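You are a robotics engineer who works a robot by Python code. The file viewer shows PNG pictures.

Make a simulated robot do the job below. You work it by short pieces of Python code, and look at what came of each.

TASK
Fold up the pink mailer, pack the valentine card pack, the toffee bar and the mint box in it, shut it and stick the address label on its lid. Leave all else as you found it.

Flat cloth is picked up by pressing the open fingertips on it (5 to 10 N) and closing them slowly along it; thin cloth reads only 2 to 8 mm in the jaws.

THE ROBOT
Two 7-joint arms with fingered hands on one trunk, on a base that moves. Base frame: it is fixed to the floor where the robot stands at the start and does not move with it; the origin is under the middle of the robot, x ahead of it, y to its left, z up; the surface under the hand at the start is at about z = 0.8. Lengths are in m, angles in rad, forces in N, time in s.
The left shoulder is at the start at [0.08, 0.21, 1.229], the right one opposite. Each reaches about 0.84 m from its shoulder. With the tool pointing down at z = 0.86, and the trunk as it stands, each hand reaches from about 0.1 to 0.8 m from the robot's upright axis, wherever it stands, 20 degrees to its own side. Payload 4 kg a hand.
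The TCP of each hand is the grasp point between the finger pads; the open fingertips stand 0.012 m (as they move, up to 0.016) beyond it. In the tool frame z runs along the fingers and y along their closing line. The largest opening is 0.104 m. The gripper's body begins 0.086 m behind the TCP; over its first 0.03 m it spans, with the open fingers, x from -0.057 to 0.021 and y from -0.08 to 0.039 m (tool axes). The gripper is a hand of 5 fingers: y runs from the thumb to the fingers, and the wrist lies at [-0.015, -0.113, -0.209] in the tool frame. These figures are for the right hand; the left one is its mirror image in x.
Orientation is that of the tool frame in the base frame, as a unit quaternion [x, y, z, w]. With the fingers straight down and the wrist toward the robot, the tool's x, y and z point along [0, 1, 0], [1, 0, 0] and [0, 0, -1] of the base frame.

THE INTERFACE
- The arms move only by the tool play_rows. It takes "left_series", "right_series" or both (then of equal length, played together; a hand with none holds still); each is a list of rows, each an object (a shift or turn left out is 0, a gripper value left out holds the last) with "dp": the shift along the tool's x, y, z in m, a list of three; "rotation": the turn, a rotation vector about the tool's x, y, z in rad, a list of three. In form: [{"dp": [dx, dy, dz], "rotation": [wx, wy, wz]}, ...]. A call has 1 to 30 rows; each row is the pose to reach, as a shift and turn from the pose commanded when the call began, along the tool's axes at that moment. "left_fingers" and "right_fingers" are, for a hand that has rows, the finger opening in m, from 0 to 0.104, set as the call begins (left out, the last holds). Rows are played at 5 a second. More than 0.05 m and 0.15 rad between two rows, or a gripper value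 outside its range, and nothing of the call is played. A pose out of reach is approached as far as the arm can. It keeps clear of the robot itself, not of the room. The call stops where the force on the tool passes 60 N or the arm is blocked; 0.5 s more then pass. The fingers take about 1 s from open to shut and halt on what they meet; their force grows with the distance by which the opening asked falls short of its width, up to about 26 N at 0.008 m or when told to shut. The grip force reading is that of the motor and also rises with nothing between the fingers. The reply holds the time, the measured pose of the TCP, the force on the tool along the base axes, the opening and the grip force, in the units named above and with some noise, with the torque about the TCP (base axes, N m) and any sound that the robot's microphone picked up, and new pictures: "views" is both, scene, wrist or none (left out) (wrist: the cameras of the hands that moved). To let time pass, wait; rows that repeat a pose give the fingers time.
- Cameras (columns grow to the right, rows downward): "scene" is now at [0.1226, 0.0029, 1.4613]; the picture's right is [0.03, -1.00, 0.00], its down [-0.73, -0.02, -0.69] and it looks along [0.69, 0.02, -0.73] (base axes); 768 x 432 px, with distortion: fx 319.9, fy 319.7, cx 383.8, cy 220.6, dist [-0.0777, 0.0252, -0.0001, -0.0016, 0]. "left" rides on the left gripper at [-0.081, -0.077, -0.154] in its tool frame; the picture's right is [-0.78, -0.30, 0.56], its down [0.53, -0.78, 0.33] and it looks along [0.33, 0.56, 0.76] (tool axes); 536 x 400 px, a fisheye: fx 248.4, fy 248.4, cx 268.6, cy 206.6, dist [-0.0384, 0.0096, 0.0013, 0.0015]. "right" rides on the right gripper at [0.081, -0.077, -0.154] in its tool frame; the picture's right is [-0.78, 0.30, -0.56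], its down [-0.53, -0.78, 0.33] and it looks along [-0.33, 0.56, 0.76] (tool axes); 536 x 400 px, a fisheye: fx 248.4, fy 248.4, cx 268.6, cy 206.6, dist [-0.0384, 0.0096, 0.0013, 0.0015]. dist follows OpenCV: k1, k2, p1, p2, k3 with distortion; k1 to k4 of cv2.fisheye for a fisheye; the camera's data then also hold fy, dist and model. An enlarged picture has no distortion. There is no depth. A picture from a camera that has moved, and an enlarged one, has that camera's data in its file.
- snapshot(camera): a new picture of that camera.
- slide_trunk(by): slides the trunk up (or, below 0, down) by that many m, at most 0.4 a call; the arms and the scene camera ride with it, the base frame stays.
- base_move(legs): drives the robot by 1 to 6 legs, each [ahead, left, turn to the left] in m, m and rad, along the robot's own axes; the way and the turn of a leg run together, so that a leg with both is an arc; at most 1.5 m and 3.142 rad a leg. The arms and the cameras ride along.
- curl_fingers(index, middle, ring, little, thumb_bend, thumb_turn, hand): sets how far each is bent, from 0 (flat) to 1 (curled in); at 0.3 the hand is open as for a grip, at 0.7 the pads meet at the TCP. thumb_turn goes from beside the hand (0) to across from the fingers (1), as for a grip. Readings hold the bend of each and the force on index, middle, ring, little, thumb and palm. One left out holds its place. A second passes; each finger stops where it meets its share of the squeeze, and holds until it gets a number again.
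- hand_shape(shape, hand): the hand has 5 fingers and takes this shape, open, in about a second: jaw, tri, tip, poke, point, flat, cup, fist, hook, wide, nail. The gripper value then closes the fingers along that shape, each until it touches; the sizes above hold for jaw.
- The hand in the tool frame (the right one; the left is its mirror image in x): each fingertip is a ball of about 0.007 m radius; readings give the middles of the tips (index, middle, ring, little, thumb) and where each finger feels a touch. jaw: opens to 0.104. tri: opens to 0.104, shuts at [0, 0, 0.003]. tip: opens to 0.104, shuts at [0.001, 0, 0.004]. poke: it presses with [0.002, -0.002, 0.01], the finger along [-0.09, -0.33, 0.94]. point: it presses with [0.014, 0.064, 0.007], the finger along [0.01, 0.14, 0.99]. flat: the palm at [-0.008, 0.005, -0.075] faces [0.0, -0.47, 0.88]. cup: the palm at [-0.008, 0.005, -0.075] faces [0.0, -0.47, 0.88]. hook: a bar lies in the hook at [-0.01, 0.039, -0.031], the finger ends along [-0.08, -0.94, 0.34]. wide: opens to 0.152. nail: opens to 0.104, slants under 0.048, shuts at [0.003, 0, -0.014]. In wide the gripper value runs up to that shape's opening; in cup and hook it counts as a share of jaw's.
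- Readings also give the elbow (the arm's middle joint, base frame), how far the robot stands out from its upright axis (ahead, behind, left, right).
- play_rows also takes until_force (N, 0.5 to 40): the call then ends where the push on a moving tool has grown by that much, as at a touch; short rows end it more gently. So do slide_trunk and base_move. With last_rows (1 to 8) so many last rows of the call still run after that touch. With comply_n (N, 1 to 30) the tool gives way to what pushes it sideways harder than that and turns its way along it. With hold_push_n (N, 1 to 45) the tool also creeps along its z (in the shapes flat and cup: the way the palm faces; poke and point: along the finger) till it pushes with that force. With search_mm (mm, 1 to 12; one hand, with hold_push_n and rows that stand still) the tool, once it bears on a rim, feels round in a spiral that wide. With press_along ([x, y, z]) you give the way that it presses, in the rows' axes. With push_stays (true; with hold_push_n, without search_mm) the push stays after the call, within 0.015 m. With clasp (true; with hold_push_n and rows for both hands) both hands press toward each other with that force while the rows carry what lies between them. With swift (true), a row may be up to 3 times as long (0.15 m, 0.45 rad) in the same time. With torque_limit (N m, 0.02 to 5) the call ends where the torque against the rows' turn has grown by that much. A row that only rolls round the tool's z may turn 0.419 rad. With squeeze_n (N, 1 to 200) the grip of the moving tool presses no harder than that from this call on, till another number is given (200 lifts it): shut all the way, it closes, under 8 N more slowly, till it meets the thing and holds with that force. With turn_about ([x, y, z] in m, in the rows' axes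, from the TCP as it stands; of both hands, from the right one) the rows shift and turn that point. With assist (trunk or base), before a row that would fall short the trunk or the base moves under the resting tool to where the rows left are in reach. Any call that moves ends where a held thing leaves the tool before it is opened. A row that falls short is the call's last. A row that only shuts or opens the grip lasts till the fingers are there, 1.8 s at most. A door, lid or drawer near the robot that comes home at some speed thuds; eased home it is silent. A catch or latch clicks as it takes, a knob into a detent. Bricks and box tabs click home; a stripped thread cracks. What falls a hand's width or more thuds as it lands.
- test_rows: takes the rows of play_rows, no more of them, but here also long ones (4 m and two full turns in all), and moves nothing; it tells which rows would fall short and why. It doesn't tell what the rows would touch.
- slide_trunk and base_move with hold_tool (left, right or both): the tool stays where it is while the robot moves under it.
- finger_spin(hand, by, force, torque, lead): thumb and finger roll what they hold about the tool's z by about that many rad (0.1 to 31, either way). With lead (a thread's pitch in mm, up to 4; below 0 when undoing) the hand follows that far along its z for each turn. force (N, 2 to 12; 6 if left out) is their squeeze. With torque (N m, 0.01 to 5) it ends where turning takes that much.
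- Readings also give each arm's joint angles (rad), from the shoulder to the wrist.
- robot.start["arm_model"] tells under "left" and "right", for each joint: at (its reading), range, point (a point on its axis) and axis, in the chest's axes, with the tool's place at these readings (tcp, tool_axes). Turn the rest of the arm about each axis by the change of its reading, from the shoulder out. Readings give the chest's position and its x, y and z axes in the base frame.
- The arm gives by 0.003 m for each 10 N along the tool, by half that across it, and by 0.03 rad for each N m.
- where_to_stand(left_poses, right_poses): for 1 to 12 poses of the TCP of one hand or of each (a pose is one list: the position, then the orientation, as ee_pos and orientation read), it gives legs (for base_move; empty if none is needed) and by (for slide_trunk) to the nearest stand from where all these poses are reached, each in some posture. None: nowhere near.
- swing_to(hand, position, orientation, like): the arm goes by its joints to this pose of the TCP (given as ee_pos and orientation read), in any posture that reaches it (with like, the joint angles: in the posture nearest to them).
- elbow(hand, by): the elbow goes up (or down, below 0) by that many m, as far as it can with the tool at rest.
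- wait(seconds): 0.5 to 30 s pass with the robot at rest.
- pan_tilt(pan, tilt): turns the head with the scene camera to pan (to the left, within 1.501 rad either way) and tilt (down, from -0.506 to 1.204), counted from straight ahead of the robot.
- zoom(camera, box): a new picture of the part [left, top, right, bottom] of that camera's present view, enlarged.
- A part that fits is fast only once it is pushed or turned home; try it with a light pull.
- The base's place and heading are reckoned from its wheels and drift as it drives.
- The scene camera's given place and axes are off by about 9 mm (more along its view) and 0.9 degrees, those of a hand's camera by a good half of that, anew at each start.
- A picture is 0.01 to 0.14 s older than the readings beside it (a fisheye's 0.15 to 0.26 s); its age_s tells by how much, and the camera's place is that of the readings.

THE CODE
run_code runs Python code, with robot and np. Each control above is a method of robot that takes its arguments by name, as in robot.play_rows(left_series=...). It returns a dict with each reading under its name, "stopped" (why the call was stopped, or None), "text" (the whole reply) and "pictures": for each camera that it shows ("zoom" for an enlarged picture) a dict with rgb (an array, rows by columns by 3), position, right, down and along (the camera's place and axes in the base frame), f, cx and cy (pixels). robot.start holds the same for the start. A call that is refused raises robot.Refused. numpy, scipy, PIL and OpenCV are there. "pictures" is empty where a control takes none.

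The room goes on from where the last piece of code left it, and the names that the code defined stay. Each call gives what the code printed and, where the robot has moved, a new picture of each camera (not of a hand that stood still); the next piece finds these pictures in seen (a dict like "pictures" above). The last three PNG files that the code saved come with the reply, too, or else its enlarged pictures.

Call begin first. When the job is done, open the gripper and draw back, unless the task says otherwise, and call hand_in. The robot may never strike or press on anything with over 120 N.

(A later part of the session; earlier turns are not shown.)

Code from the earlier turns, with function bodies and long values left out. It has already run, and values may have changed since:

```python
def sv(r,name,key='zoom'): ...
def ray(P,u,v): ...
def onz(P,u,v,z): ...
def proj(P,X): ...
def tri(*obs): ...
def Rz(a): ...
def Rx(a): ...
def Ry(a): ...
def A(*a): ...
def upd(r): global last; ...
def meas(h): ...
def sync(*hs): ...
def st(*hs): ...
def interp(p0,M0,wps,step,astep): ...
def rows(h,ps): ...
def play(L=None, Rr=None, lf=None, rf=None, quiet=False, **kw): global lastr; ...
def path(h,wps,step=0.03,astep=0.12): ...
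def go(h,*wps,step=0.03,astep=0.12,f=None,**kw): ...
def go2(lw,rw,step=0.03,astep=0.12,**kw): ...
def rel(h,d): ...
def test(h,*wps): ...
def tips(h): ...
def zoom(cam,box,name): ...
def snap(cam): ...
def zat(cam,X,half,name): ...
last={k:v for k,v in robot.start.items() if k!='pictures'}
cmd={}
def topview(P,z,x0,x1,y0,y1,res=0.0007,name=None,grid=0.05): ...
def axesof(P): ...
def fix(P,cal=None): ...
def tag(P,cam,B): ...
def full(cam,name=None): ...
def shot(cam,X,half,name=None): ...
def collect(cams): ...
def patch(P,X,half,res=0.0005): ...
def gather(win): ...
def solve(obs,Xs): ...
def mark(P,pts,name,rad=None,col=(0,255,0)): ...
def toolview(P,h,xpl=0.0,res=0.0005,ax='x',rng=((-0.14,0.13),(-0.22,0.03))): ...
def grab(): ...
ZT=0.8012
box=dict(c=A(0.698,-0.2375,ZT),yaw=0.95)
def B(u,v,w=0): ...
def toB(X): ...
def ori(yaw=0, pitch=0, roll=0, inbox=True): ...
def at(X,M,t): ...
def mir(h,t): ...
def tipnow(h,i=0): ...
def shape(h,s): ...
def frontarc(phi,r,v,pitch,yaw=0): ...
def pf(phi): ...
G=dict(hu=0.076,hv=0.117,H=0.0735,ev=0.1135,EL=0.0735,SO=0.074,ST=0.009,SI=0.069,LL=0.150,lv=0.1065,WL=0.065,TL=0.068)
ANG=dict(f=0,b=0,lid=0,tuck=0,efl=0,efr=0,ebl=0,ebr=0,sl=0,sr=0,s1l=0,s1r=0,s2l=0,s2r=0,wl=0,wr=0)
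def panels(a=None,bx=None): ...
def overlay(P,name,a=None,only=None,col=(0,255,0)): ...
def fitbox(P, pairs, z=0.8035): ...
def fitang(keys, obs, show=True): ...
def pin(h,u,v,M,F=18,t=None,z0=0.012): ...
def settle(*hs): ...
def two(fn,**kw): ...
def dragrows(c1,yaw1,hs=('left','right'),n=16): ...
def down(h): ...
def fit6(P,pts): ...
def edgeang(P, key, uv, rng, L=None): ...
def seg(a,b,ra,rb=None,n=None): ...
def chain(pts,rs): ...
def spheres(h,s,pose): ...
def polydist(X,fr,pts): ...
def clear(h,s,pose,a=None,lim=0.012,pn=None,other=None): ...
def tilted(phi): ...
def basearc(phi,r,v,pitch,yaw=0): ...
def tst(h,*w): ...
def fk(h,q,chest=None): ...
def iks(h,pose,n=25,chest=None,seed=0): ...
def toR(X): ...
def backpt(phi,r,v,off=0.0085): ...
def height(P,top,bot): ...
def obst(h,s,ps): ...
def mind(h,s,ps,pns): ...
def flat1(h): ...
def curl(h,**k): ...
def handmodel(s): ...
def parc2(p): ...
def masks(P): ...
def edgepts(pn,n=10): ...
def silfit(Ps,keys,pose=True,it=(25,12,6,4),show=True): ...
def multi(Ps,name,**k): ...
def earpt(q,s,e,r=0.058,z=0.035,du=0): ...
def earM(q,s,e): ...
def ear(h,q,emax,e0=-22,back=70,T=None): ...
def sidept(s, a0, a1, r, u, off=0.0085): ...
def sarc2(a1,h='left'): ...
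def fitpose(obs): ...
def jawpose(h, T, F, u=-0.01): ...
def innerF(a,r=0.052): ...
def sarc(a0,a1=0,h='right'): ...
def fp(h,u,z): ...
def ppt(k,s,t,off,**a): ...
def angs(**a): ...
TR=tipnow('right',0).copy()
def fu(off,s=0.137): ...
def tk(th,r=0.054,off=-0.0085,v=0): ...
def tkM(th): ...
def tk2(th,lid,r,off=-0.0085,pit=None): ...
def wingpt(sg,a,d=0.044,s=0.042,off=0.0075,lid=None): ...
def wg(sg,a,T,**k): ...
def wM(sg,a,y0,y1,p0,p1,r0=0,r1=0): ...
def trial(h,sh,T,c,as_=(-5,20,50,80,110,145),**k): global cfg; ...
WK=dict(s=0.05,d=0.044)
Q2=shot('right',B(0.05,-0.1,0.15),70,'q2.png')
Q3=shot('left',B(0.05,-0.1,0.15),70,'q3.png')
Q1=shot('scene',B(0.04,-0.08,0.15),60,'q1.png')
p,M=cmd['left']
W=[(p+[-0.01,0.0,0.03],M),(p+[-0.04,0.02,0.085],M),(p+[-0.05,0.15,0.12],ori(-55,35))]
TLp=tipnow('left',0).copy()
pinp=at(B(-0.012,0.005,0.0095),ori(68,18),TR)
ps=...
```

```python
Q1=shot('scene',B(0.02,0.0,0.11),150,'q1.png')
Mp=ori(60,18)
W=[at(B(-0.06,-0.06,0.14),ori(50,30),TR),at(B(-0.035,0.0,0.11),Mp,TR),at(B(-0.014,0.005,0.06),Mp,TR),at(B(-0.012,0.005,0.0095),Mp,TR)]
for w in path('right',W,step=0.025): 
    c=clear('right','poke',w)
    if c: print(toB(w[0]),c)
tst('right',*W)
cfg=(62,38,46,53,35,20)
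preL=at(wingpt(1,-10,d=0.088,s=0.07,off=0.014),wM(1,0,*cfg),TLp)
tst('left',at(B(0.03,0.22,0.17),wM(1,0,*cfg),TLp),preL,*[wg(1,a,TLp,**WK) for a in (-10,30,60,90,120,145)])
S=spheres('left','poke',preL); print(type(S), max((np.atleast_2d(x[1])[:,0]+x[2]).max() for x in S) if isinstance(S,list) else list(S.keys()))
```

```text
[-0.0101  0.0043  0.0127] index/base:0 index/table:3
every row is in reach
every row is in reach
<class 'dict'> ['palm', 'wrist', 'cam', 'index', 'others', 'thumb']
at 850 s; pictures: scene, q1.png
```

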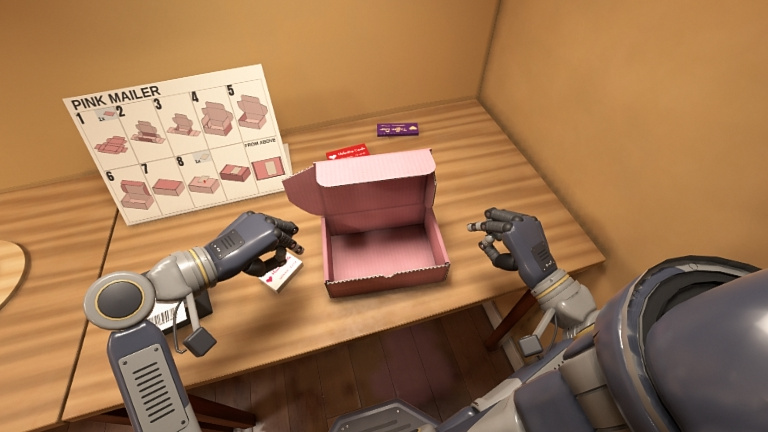

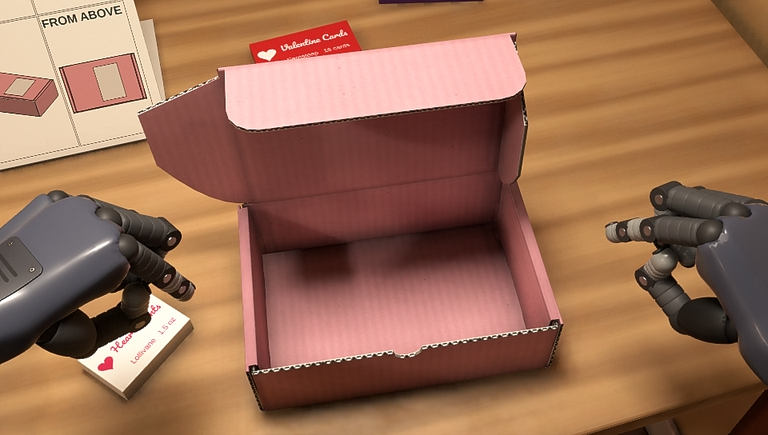

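```python
fitpose([(Q1,(-0.078,-0.118,0.001),(550,366)),(Q1,(-0.078,0.118,0.001),(263,410)),(Q1,(0.074,-0.107,0.0026),(496,223)),(Q1,(0.074,0.107,0.0026),(263,252)),(Q1,(0.079,0.113,0.075),(243,206)),(Q1,(-0.079,0,0.0748),(408,349))])
W=[at(B(-0.06,-0.06,0.14),ori(50,30),TR),at(B(-0.035,0.0,0.11),Mp,TR),at(B(-0.014,0.005,0.06),Mp,TR)]
go('right',*W,step=0.025,quiet=True)
pin('right',-0.012,0.005,Mp,F=15)
preL=at(wingpt(1,-10,d=0.088,s=0.07,off=0.014),wM(1,0,*cfg),TLp)
S=spheres('left','poke',preL); print({k:np.round((v[0][:,0]+v[1]).max(),3) for k,v in S.items()})
go('left',at(B(0.03,0.22,0.16),wM(1,0,*cfg),TLp),quiet=True)
```

```text
{'c': array([ 0.6982, -0.0726,  0.8012]), 'yaw': np.float64(1.7834864187000241)} d [ 0.0031 -0.0026  0.0397] res [-1.4  1.1  0.3  2.  -2.9 -0.4  2.   2.8  2.  -3.3 -0.1 -1.5]
R p [ 0.6847 -0.0676  0.8636] err [-0.0012  0.001  -0.0008] ang 0.3 F [-0.7, 0.2, -0.6] w 0.0001 ff [0.0, 0.0, 0.0, 0.1, 0.1, 0.0]
R p [ 0.6855 -0.0694  0.8243] err [-0.0013  0.0014 -0.0017] ang 0.2 F [0.0, 0.8, 0.1] w 0.0001 ff [0.0, 0.0, 0.0, 0.0, 0.0, 0.1]
STOPPED stopped in row 5 (right hand): the force on the tool changed by as much as was asked; the commanded pose now lies on the row's line, as far along as the tool got
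R p [ 0.6858 -0.0703  0.8122] err [0. 0. 0.] ang 0.0 F [0.2, 1.6, 1.3] w 0.0001 ff [1.0, 0.0, 0.1, 0.0, 0.0, 0.0]
>> left_mean force: [0.0, -0.03, 0.1] | right_mean force: [0.21, -0.68, 13.44] | right_touch: [[0.0048, 0.0032, 0.0097], -, -, -, -]
R p [ 0.6855 -0.0718  0.8115] err [0. 0. 0.] ang 0.0 F [-0.4, 0.0, 15.2] w 0.0001 ff [14.8, 0.0, 0.1, 0.0, 0.1, 0.1]
tip [-0.0137  0.003   0.0077]
{'palm': np.float64(0.862), 'wrist': np.float64(0.802), 'cam': np.float64(0.719), 'index': np.float64(0.826), 'others': np.float64(0.863), 'thumb': np.float64(0.804)}
L p [0.7249 0.1516 0.9594] err [ 0.0024 -0.0002 -0.0016] ang 0.4 F [0.0, -0.7, -0.7] w 0.0 ff [0.0, 0.0, 0.0, 0.0, 0.0, 0.0]
at 860 s; pictures: scene, right, left
```

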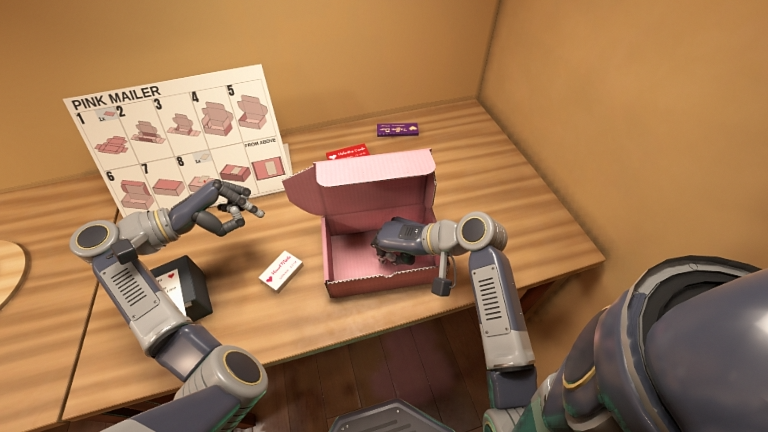

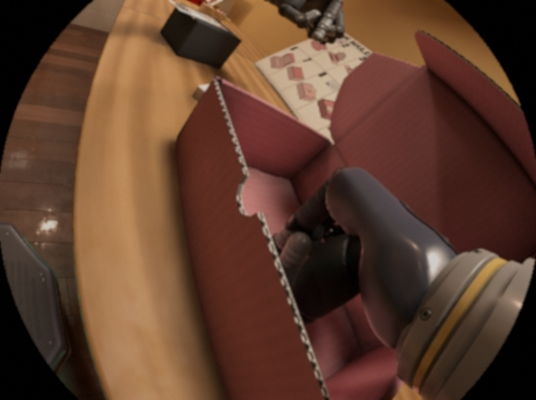

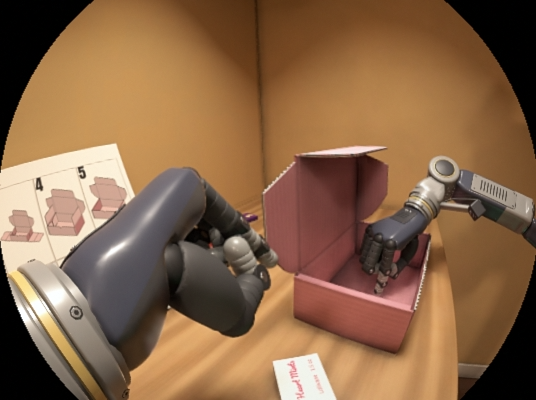

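```python
go('left',preL,step=0.02,quiet=True); print('elbow',last['left_elbow'])
go('left',wg(1,-10,TLp,off=0.012,**WK),step=0.012,quiet=True)
for a,b in ((-10,45),(45,100),(100,141)):
    ps=path('left',[wg(1,t,TLp,off=0.006,**WK) for t in list(range(a+5,b,5))+[b]],step=0.004)
    play(L=ps+[ps[-1]]*1,quiet=True); st(); print(b,toB(tips('left')[0]),toB(tips('right')[0]),last['left_touch'])
    if last['left_finger forces'][0]>10 or last['left_finger forces'][0]<0.8: break
Q2=shot('right',B(0.05,0.08,0.15),80,'q2.png');Q3=shot('left',B(0.05,0.08,0.15),80,'q3.png'); Q1=shot('scene',B(0.04,0.05,0.15),90)
multi([Q1,Q2,Q3],'m.png',a=angs(wl=b-3,lid=2))
```

```text
L p [0.8028 0.1235 0.9489] err [ 0.0011 -0.0015  0.0019] ang 0.4 F [-0.4, -0.2, 0.6] w 0.0 ff [0.0, 0.0, 0.1, 0.1, 0.0, 0.1]
elbow [0.4798, 0.1884, 0.9718]
L p [0.7955 0.0795 0.925 ] err [ 0.0019 -0.0022 -0.0019] ang 0.3 F [0.5, -0.3, 0.7] w 0.0 ff [0.1, 0.1, 0.1, 0.0, 0.0, 0.0]
L p [0.7504 0.0767 0.9244] err [ 0.0034  0.0021 -0.0022] ang 0.3 F [2.2, 5.4, -0.9] w 0.0 ff [4.7, 0.1, 0.0, 0.0, 3.9, 0.0]
R p [ 0.6856 -0.07    0.8099] err [ 0.0001  0.0018 -0.0016] ang 0.0 F [-1.0, -1.6, 13.7] w 0.0001 ff [14.2, 0.1, 0.0, 0.0, 0.1, 0.1]
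45 [0.056  0.1442 0.1227] [-0.0136  0.0044  0.0066] [[-0.0058, -0.0038, 0.0042], None, None, None, [-0.0073, -0.0056, -0.0318]]
L p [0.7327 0.0387 0.9276] err [0.0027 0.0017 0.001 ] ang 0.2 F [0.1, 2.9, 0.6] w 0.0 ff [2.9, 0.1, 0.0, 0.0, 0.0, 0.0]
R p [ 0.6851 -0.0721  0.8115] err [-0.0004 -0.0003  0.    ] ang 0.0 F [-4.3, -4.0, 15.1] w 0.0001 ff [15.3, 0.0, 0.0, 0.0, 0.0, 0.0]
100 [0.0398 0.1048 0.1269] [-0.013   0.0057  0.0063] [[-0.0039, 0.0069, 0.0111], None, None, None, None]
L p [0.7433 0.0105 0.9266] err [ 0.0009  0.0018 -0.0002] ang 0.3 F [-1.8, 3.0, 1.3] w 0.0 ff [3.8, 0.0, 0.0, 0.0, 0.0, 0.0]
R p [ 0.6857 -0.0728  0.8107] err [ 0.0002 -0.001  -0.0008] ang 0.2 F [-1.3, -3.2, 14.5] w 0.0001 ff [14.6, 0.0, 0.0, 0.0, 0.0, 0.0]
141 [0.0502 0.0766 0.1259] [-0.0124  0.0057  0.0074] [[-0.004, 0.0069, 0.0114], None, None, None, None]
at 872 s; pictures: scene, left, q2.png, q3.png, m.png
```

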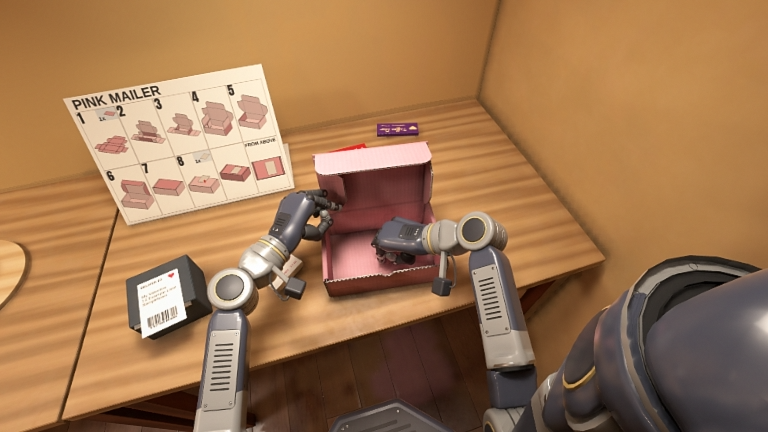

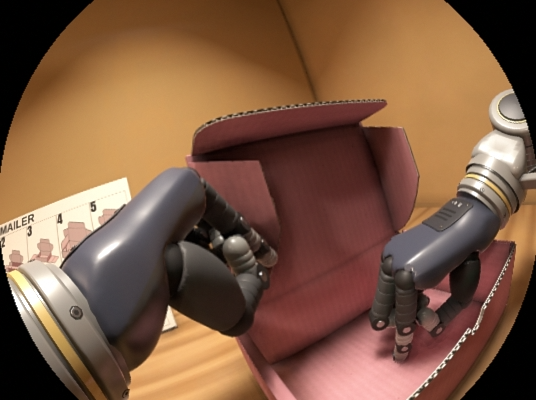

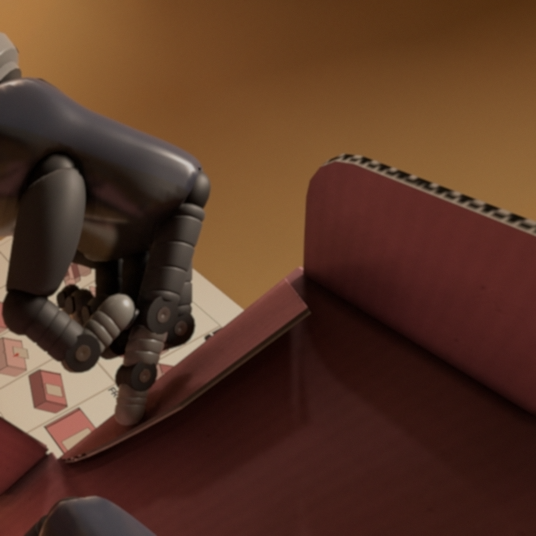

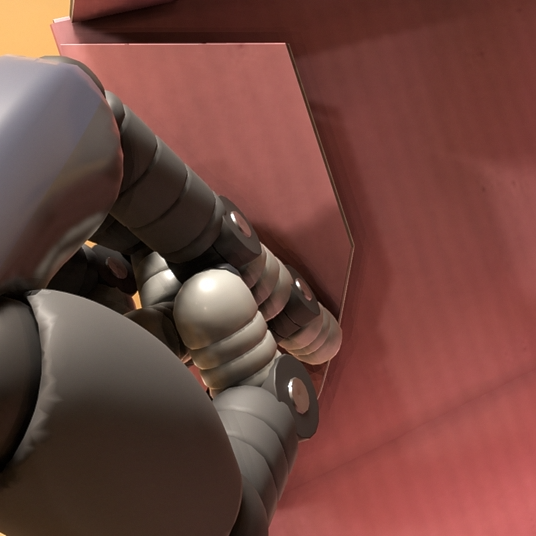

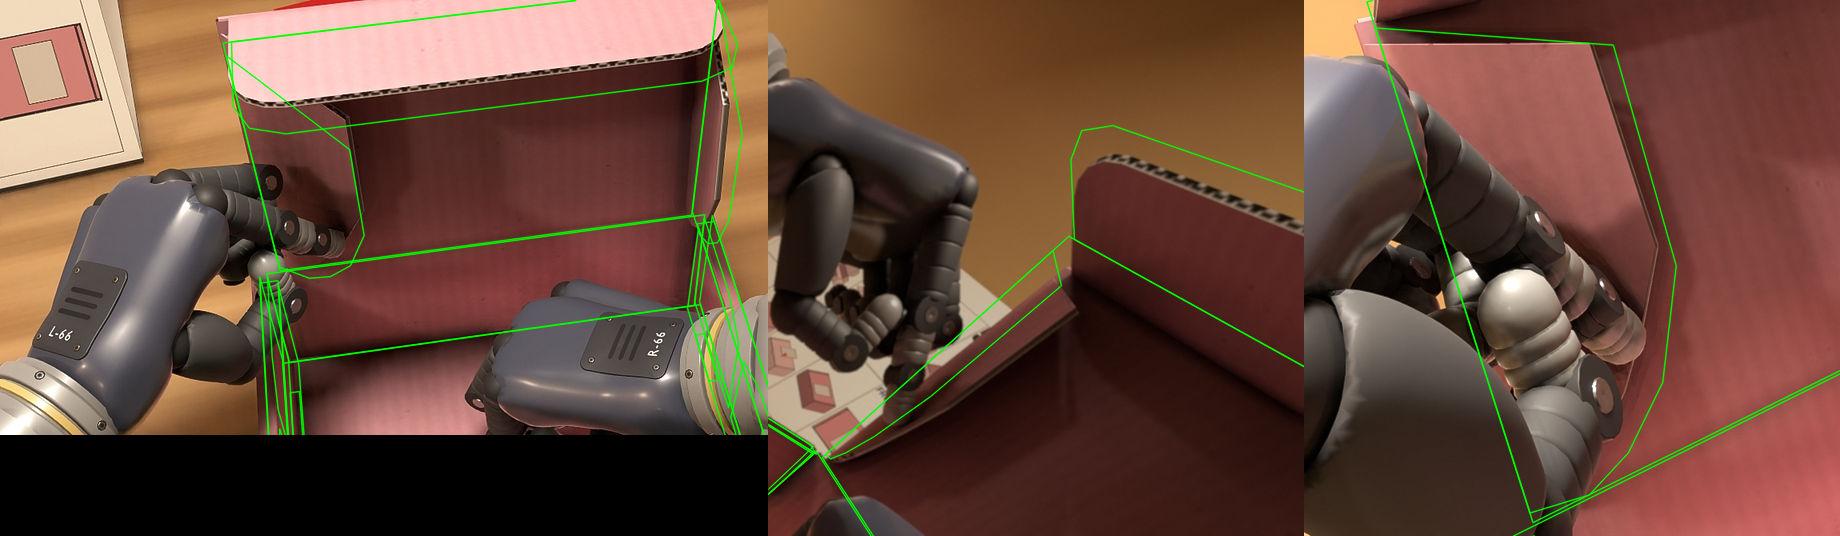

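```python
go('left',*[wg(1,t,TLp,off=0.006,**WK) for t in range(130,64,-10)],wg(1,60,TLp,off=0.02,**WK),step=0.008,quiet=True)
go('left',at(B(-0.05,0.16,0.17),ori(-20,55,-10),TLp),quiet=True)
Q2=shot('right',B(0.05,0.1,0.15),70,'q2.png');Q3=shot('left',B(0.05,0.1,0.15),70,'q3.png'); Q1=shot('scene',B(0.04,0.0,0.15),110,'q1.png')
multi([Q1,Q2,Q3],'m.png',a=angs(wl=90,lid=3))
```

```text
L p [0.7472 0.0784 0.925 ] err [ 0.0018 -0.0001 -0.0016] ang 0.5 F [0.4, -0.5, 0.2] w 0.0 ff [0.0, 0.0, 0.1, 0.0, 0.1, 0.1]
L p [0.6432 0.0881 0.9725] err [ 0.0017 -0.001   0.0007] ang 0.2 F [-0.7, 0.2, -0.6] w 0.0 ff [0.0, 0.0, 0.1, 0.1, 0.0, 0.0]
at 876 s; pictures: scene, left, q3.png, q1.png, m.png
```

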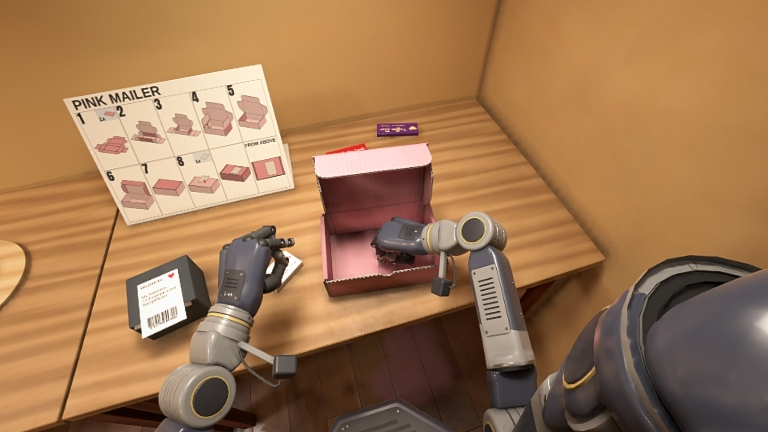

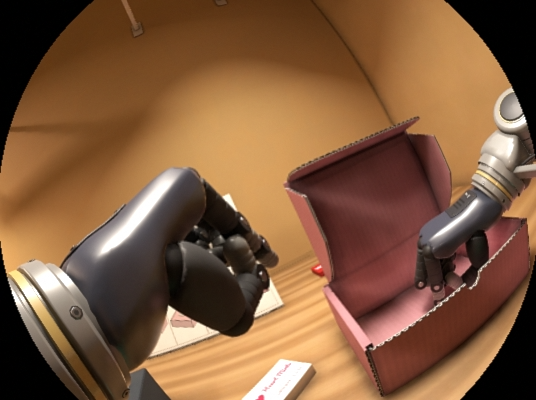

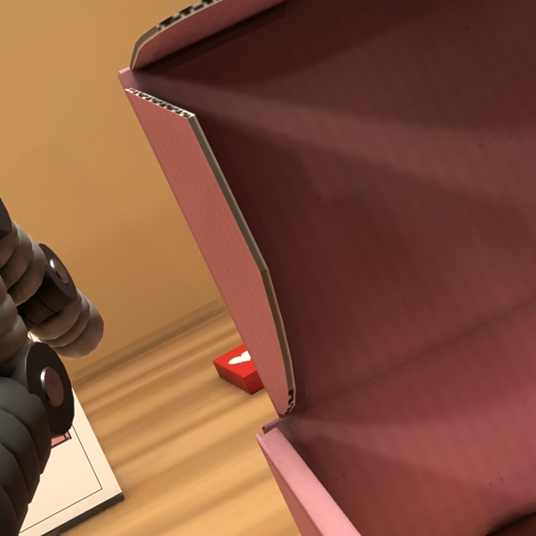

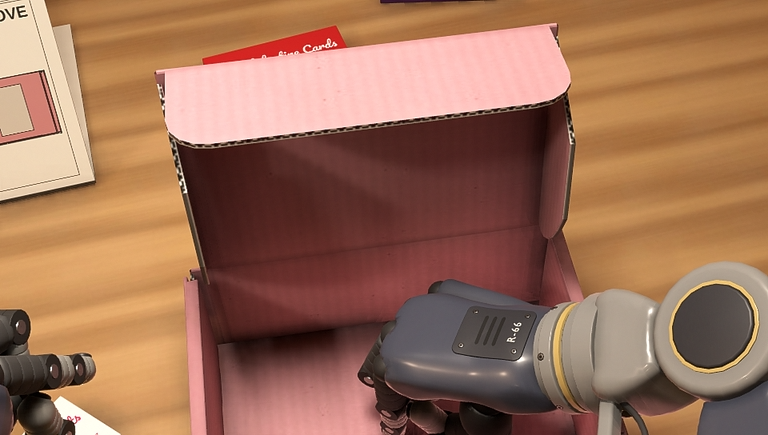

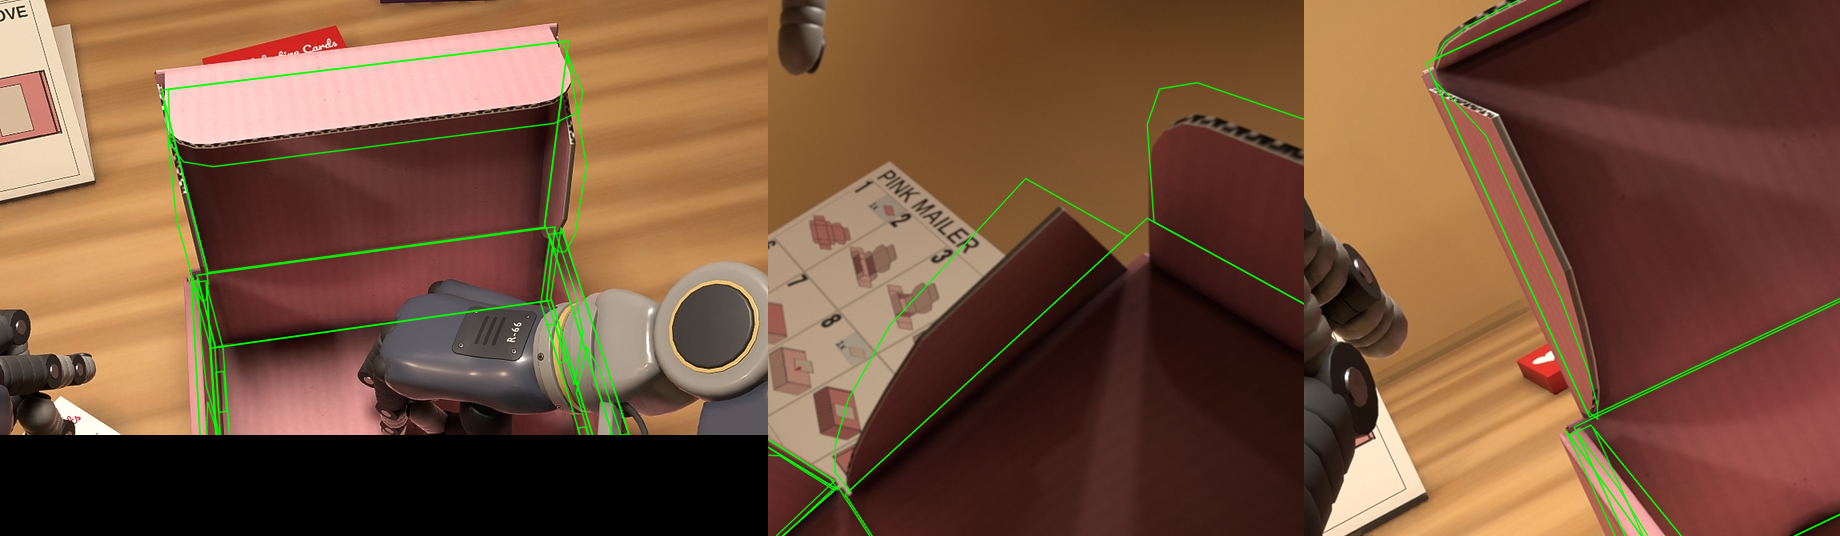

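```python
ANG.update(wl=95,lid=-1.5)
go('right',rel('right',[0,0,0.04]),step=0.012,quiet=True); settle('right')
p,M=cmd['right']
W=[(p+[-0.01,0.0,0.03],M),(p+[-0.04,-0.02,0.085],M),(p+[-0.06,-0.2,0.12],ori(50,35))]
for w in W: print(clear('right','poke',w))
go('right',*W,step=0.02,quiet=True)
mc=A(0.688,0.148,ZT); Mm=ori(-40.5,0,0,inbox=False)
go('left',(mc+[-0.02,0.02,0.15],Mm),quiet=True)
shape('left','jaw'); play(L=[cmd['left']]*3,lf=0.104,quiet=True)
P=shot('left',mc,70,'q3.png'); topview(P,ZT+0.0165,0.60,0.78,0.06,0.24,res=0.0004,name='t1.png',grid=0.02)
Q1=shot('scene',B(0.0,0.08,0.05),130,'q1.png')
```

```text
R p [ 0.6871 -0.0716  0.8434] err [ 0.0016  0.0002 -0.0081] ang 0.4 F [0.4, 0.3, 0.7] w 0.0001 ff [0.0, 0.0, 0.0, 0.1, 0.1, 0.0]



R p [ 0.626  -0.2724  0.9625] err [-0.001  -0.0008 -0.0006] ang 0.6 F [-0.4, -0.1, -1.1] w 0.0001 ff [0.0, 0.0, 0.0, 0.1, 0.0, 0.1]
L p [0.6702 0.168  0.9512] err [0.0022 0.     0.    ] ang 0.6 F [0.5, 0.2, 0.2] w 0.0 ff [0.0, 0.1, 0.0, 0.0, 0.0, 0.0]
at 888 s; pictures: scene, right, left, q3.png, t1.png, q1.png
```

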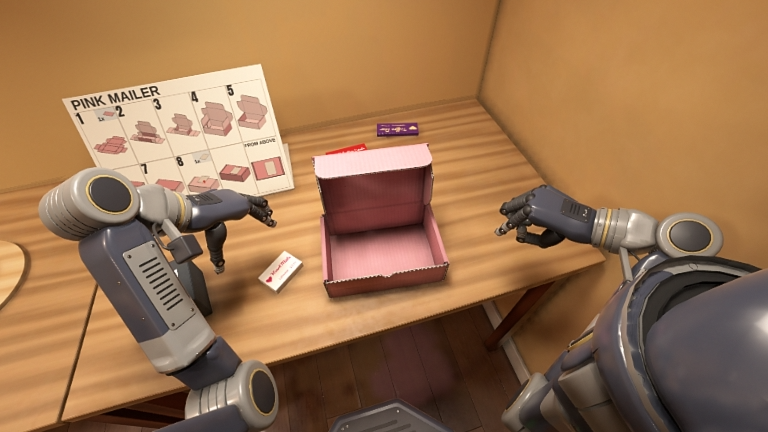

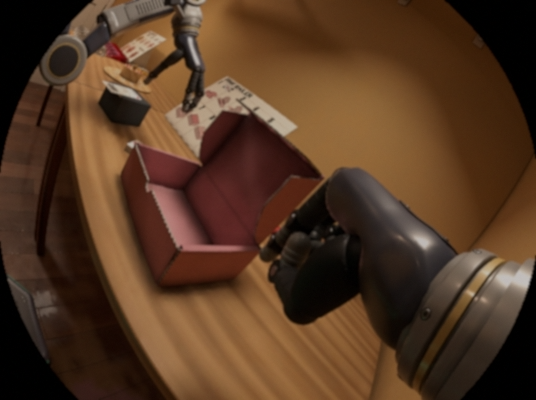

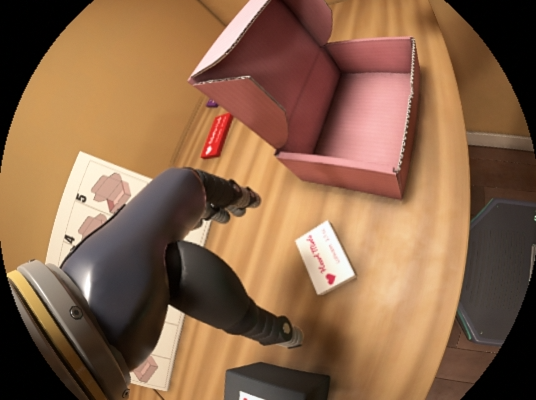

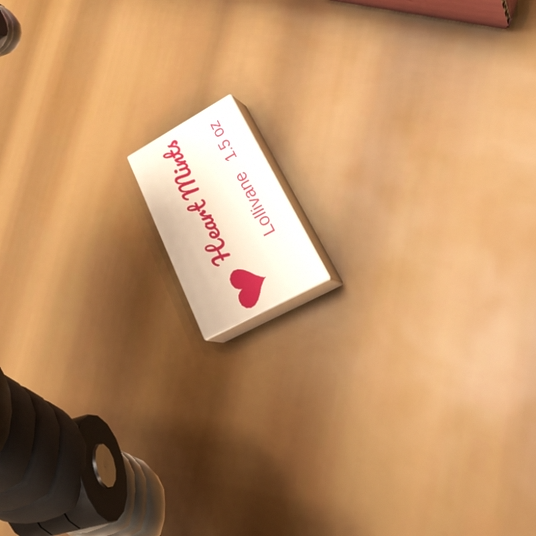

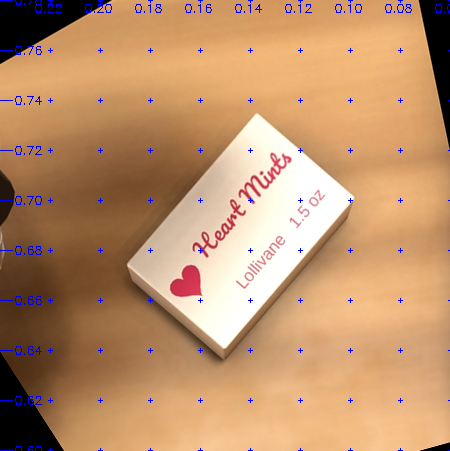

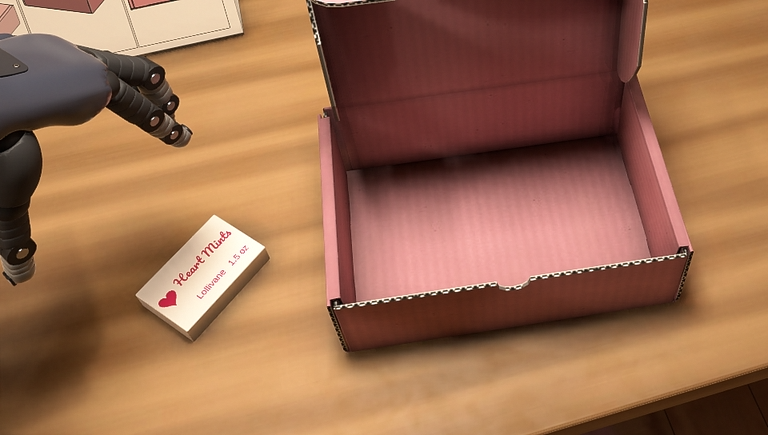

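```python
mc=A(0.688,0.1437,ZT); Mm=ori(-40.3,0,0,inbox=False)
gp=mc-Mm@A(0.002,0,0)
print(clear('left',0.104,(gp+[0,0,0.017],Mm)), clear('left',0.104,(gp+[0,0,0.08],Mm)), obst('left',0.104,(gp+[0,0,0.017],Mm)))
go('left',(gp+[0,0,0.06],Mm),quiet=True)
go('left',(gp+[0,0,0.03],Mm),step=0.01)
e=meas('left')[0]-cmd['left'][0]; gp2=gp-A(e[0],e[1],0)
go('left',(gp2+[0,0,0.016],Mm),step=0.004,until_force=3)
print([np.round(t-A(0,0,ZT),4) for t in tips('left')])
```

```text
others/table:6 index/table:7 thumb/table:7  {'disp': 0.096, 'mint': 0.006}
L p [0.6892 0.141  0.8618] err [ 0.0025 -0.0012  0.0006] ang 0.6 F [0.0, -0.2, -0.3] w 0.0979 ff [0.0, 0.0, 0.0, 0.0, 0.1, 0.1]
L p [0.6897 0.1417 0.8318] err [ 0.003  -0.0005  0.0006] ang 0.6 F [-0.3, 0.7, -0.4] w 0.0979 ff [0.0, 0.0, 0.0, 0.1, 0.0, 0.0]
L p [0.6869 0.1432 0.8182] err [0.0032 0.0006 0.001 ] ang 0.6 F [-0.3, 0.0, 0.5] w 0.0979 ff [0.0, 0.0, 0.0, 0.1, 0.0, 0.0]
[array([0.7265, 0.1023, 0.0137]), array([0.7385, 0.1129, 0.0125]), array([0.7498, 0.125 , 0.0165]), array([0.7579, 0.1392, 0.0358]), array([0.6415, 0.1823, 0.0162])]
at 893 s; pictures: scene, left
```

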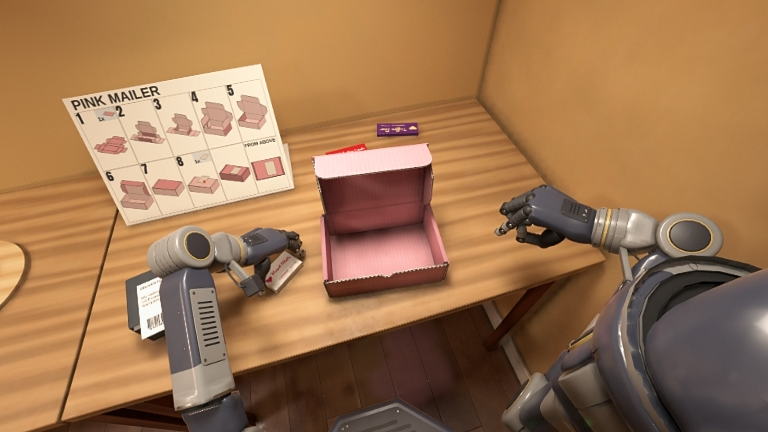

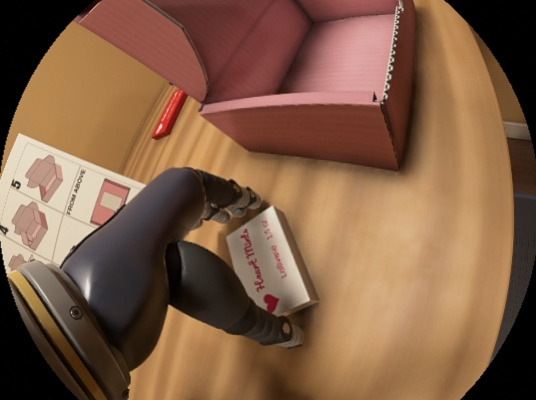

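```python
Mm2=ori(-40.3,-1.5,0,inbox=False)
p=cmd['left'][0]+[0,0,-0.0035]
go('left',(p,Mm2),step=0.002,quiet=True)
play(L=[cmd['left']]*8,lf=0.06,squeeze_n=9); st('left')
print([np.round(t-A(0,0,ZT),4) for t in tips('left')])
go('left',rel('left',[0,0,0.02]),step=0.005,quiet=True)
P=shot('left',meas('left')[0],90,'q3.png')
```

```text
L p [0.6868 0.1431 0.8135] err [ 0.0031  0.0005 -0.0002] ang 0.2 F [0.4, 0.5, 0.6] w 0.0979 ff [0.1, 0.1, 0.0, 0.0, 0.0, 0.0]
>> left_mean force: [0.06, -0.13, -0.01] | left_touch: [[-0.0059, 0.0412, 0.0037], [0.0108, 0.042, 0.0051], [0.0266, 0.0399, 0.0], -, [0.0009, -0.0392, 0.0028]] | right_mean force: [0.05, 0.04, 0.02]
L p [0.6843 0.1433 0.8126] err [ 0.0006  0.0007 -0.0011] ang 0.2 F [1.1, -0.4, -0.1] w 0.0774 ff [3.0, 2.8, 2.1, 0.0, 7.5, 0.1]
[array([0.715 , 0.1097, 0.0057]), array([0.7274, 0.1209, 0.0066]), array([0.7365, 0.134 , 0.0098]), array([0.7458, 0.1475, 0.0233]), array([0.6519, 0.1726, 0.01  ])]
L p [0.6853 0.1432 0.8313] err [ 0.0016  0.0006 -0.0024] ang 0.2 F [-0.4, -0.4, -1.1] w 0.0798 ff [3.0, 2.4, 1.9, 0.1, 7.4, 0.0]
at 900 s; pictures: scene, left, q3.png
```

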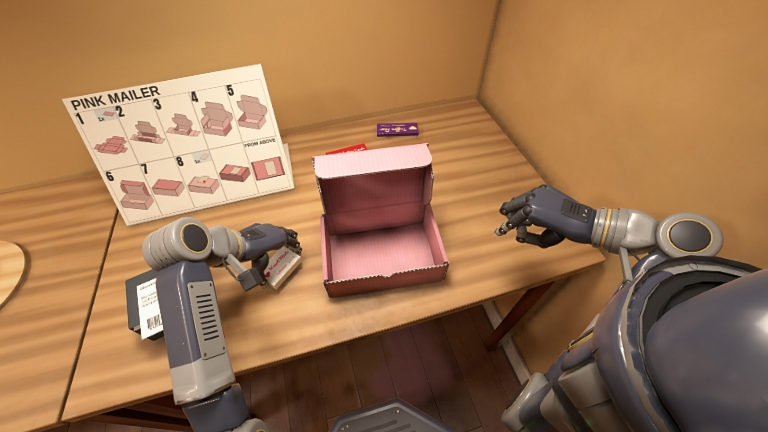

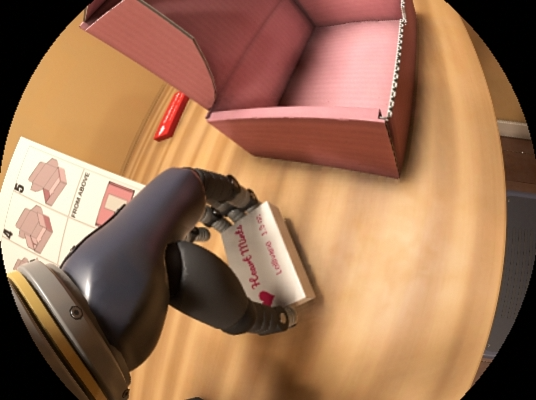

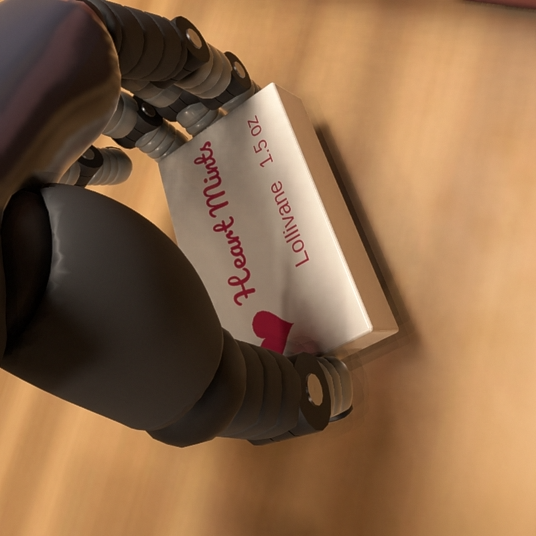

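```python
go('left',rel('left',[0,0,0.10]),(A(0.60,0.27,0.99),ori(-20,0,0,inbox=False)),step=0.025,quiet=True)
fitpose([(Q1,(-0.078,-0.118,0.001),(677,300)),(Q1,(-0.078,0.118,0.001),(346,351)),(Q1,(0.074,-0.107,0.0026),(617,134)),(Q1,(0.074,0.107,0.0026),(347,171)),(Q1,(0.079,0.113,0.075),(325,112)),(Q1,(-0.079,0,0.0748),(513,282))])
shape('right','jaw'); play(Rr=[cmd['right']]*3,rf=0.06,quiet=True,squeeze_n=9)
print(last['right_fingertips'])
Tm=A(last['right_fingertips'][1])
Mq=ori(88,22)
ps=at(B(0.022,-0.128,0.022),Mq,Tm); print(clear('right',0.06,ps,lim=0.02))
tst('right',at(B(0.022,-0.15,0.12),Mq,Tm),at(B(0.022,-0.15,0.022),Mq,Tm),at(B(0.022,0.03,0.022),Mq,Tm))
```

```text
L p [0.6011 0.2701 0.9906] err [0.0011 0.0001 0.0006] ang 0.2 F [-0.5, 1.3, -0.7] w 0.0783 ff [2.9, 2.4, 1.9, 0.0, 7.4, 0.0]
{'c': array([ 0.6995, -0.0706,  0.8012]), 'yaw': np.float64(1.5839460976447555)} d [ 0.0013  0.002  -0.1995] res [-1.   1.9  0.6  1.7 -4.   1.1  2.7  0.5  1.4 -0.6  0.1 -3.2]
[[0.0058, 0.0367, 0.0045], [-0.0112, 0.0372, 0.0034], [-0.0268, 0.0388, 0.0005], [-0.0424, 0.0387, -0.0126], [0.0007, -0.0366, 0.003]]
Traceback (most recent call last):
  File "code158", line 7, in <module>
    ps=at(B(0.022,-0.128,0.022),Mq,Tm); print(clear('right',0.06,ps,lim=0.02))
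ValueError: matmul: Input operand 1 has a mismatch in its core dimension 0, with gufunc signature (n?,k),(k,m?)->(n?,m?) (size 1 is different from 3)
at 906 s; pictures: scene, right, left
```

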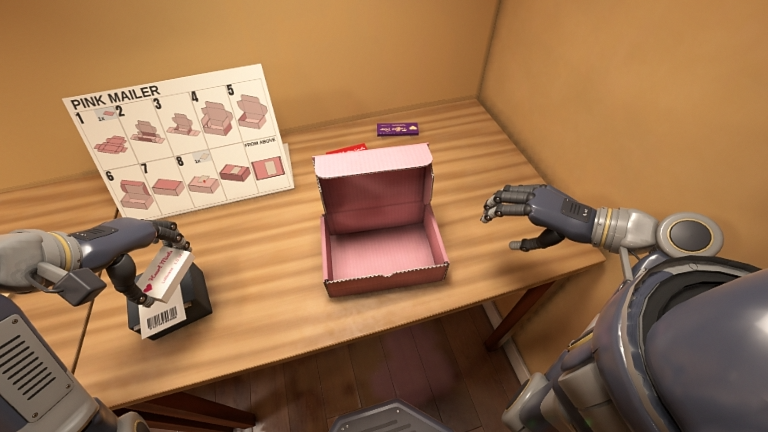

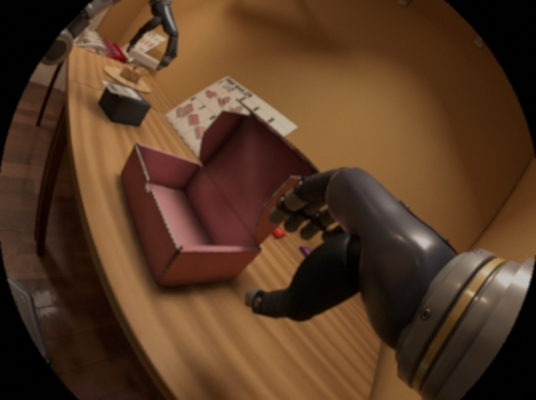

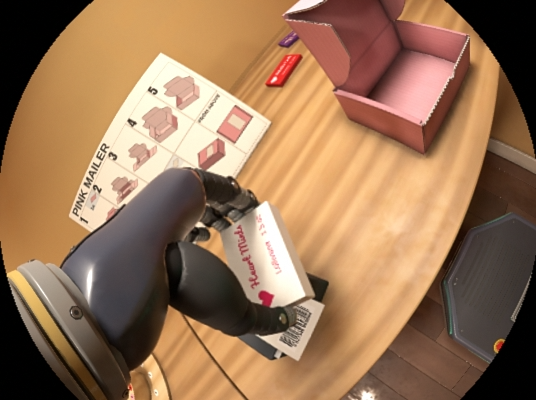

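```python
Tm=np.array(last['right_fingertips'][1])
for pit,z in ((10,0.03),(20,0.042),(30,0.054)):
    Mq=ori(88,pit)
    ps=at(B(0.022,-0.130,z),Mq,Tm); print(pit,clear('right',0.06,ps,lim=0.025))
    tst('right',at(B(0.022,-0.15,0.12),Mq,Tm),at(B(0.022,-0.15,z),Mq,Tm),at(B(0.022,0.03,z),Mq,Tm))
```

```text
10 index/sr:-2 index/s1r:-1 others/s1r:-1 others/sr:-1 index/ebr:2 others/ebr:2 index/efr:5 index/s2r:7 others/s2r:8 thumb/table:10 others/wr:15 others/efr:19 others/b:20 others/table:22 index/base:23 index/table:23 others/base:23 others/lid:24
every row is in reach
20 index/sr:1 others/sr:2 index/s1r:4 index/ebr:5 others/ebr:5 others/s1r:5 index/efr:8 thumb/table:9 index/s2r:10 others/s2r:11 others/wr:20 others/efr:21
every row is in reach
30 index/sr:4 index/s1r:5 others/s1r:5 others/sr:5 index/ebr:8 others/ebr:8 thumb/table:9 index/efr:10 index/s2r:13 others/s2r:14 others/efr:22
every row is in reach
at 906 s; pictures: scene
```

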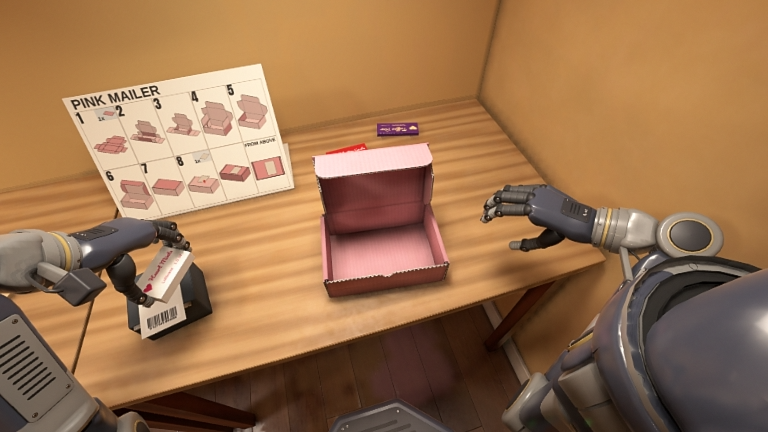

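```python
Mq=ori(90,15)
go('right',at(B(0.018,-0.16,0.13),Mq,Tm),at(B(0.018,-0.15,0.037),Mq,Tm),step=0.025,quiet=True)
go('right',at(B(0.018,-0.131,0.037),Mq,Tm),step=0.005,quiet=True)
go('right',at(B(0.018,-0.05,0.037),Mq,Tm),step=0.007)
P=shot('scene',B(0,0.08,0.05),140,'q1.png')
```

```text
R p [ 0.7107 -0.2572  0.834 ] err [-0.0007 -0.      0.0021] ang 0.4 F [0.1, 0.3, 0.1] w 0.0592 ff [0.0, 0.1, 0.1, 0.1, 0.0, 0.0]
R p [ 0.7113 -0.2386  0.8323] err [ 0.0004 -0.0004  0.0004] ang 0.4 F [0.1, 0.3, -0.6] w 0.0591 ff [0.0, 0.5, 0.0, 0.1, 0.0, 0.0]
>> left_touch: [[-0.0054, 0.0413, 0.0032], [0.011, 0.0413, 0.0046], [0.0266, 0.0406, 0.0001], -, [0.0, -0.0385, 0.0035]]
R p [ 0.709  -0.156   0.8328] err [0.0003 0.0012 0.0009] ang 0.3 F [-0.4, -0.3, 0.4] w 0.0594 ff [0.0, 0.1, 0.1, 0.0, 0.1, 0.1]
at 912 s; pictures: scene, right, q1.png
```

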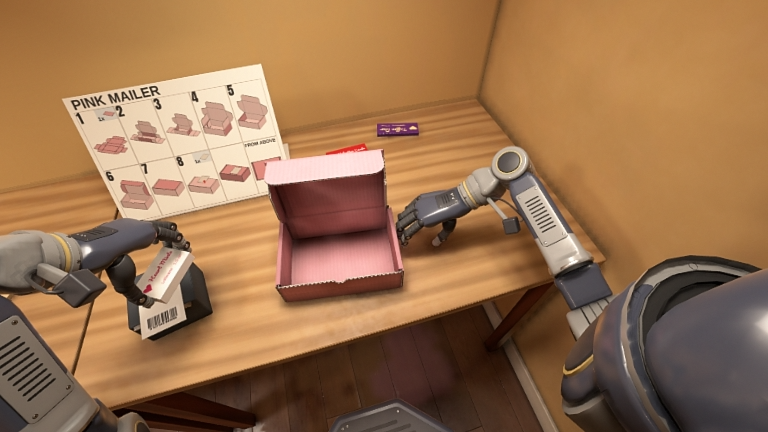

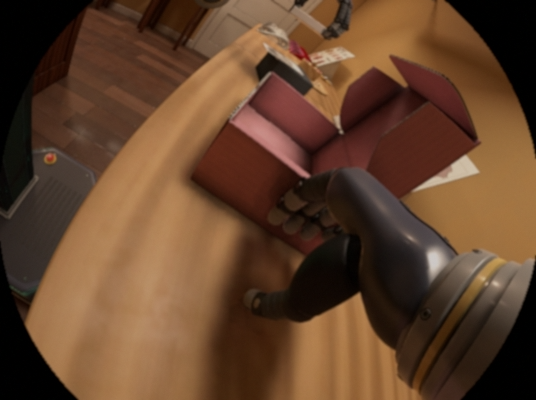

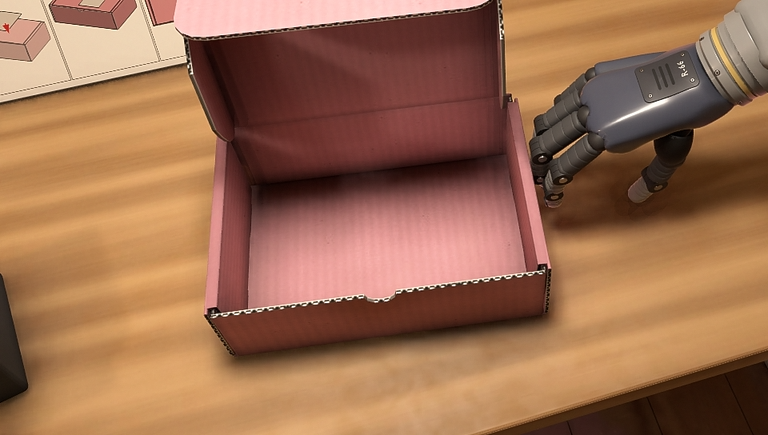

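```python
go('right',at(B(0.018,0.022,0.037),Mq,Tm),step=0.007,quiet=True)
go('right',at(B(0.018,-0.01,0.04),Mq,Tm),at(B(0.018,-0.05,0.15),ori(60,12),Tm),quiet=True)
box['c']=box['c']+Rz(box['yaw'])@A(0,0.153,0)
go('right',(A(0.80,-0.19,1.0),ori(12,10,0,inbox=False)),quiet=True)
r=robot.base_move(legs=[[0.10,-0.02,0]],hold_tool='left'); upd(r); print(r['stopped'], last['robot x, y, heading']); sync(); st()
Q1=shot('scene',B(0.0,0.0,0.1),170,'q1.png')
Q4=shot('scene',A(1.08,-0.09,0.81),60,'q4.png')
```

```text
R p [ 0.7051 -0.0842  0.8324] err [-0.0016  0.001   0.0005] ang 0.3 F [0.3, -0.1, 0.2] w 0.0594 ff [0.0, 0.2, 0.0, 0.0, 0.0, 0.1]
R p [ 0.6903 -0.1464  0.9468] err [-0.0011  0.001   0.    ] ang 0.2 F [0.3, -0.1, 0.2] w 0.0595 ff [0.1, 0.0, 0.1, 0.1, 0.1, 0.0]
R p [ 0.8    -0.1889  0.9999] err [ 0.      0.0011 -0.0001] ang 0.2 F [0.2, 0.2, -0.6] w 0.0595 ff [0.0, 0.0, 0.1, 0.0, 0.1, 0.0]
None [0.3315, -0.0295, 0.152]
L p [0.6002 0.2699 0.9911] err [0. 0. 0.] ang 0.0 F [-0.2, 0.3, 0.5] w 0.0786 ff [3.6, 2.3, 1.2, 0.1, 7.2, 0.0]
R p [ 0.9009 -0.1949  1.0001] err [0. 0. 0.] ang 0.0 F [-0.3, 0.4, 0.4] w 0.0595 ff [0.0, 0.0, 0.1, 0.1, 0.0, 0.0]
at 922 s; pictures: scene, right, q1.png, q4.png
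```

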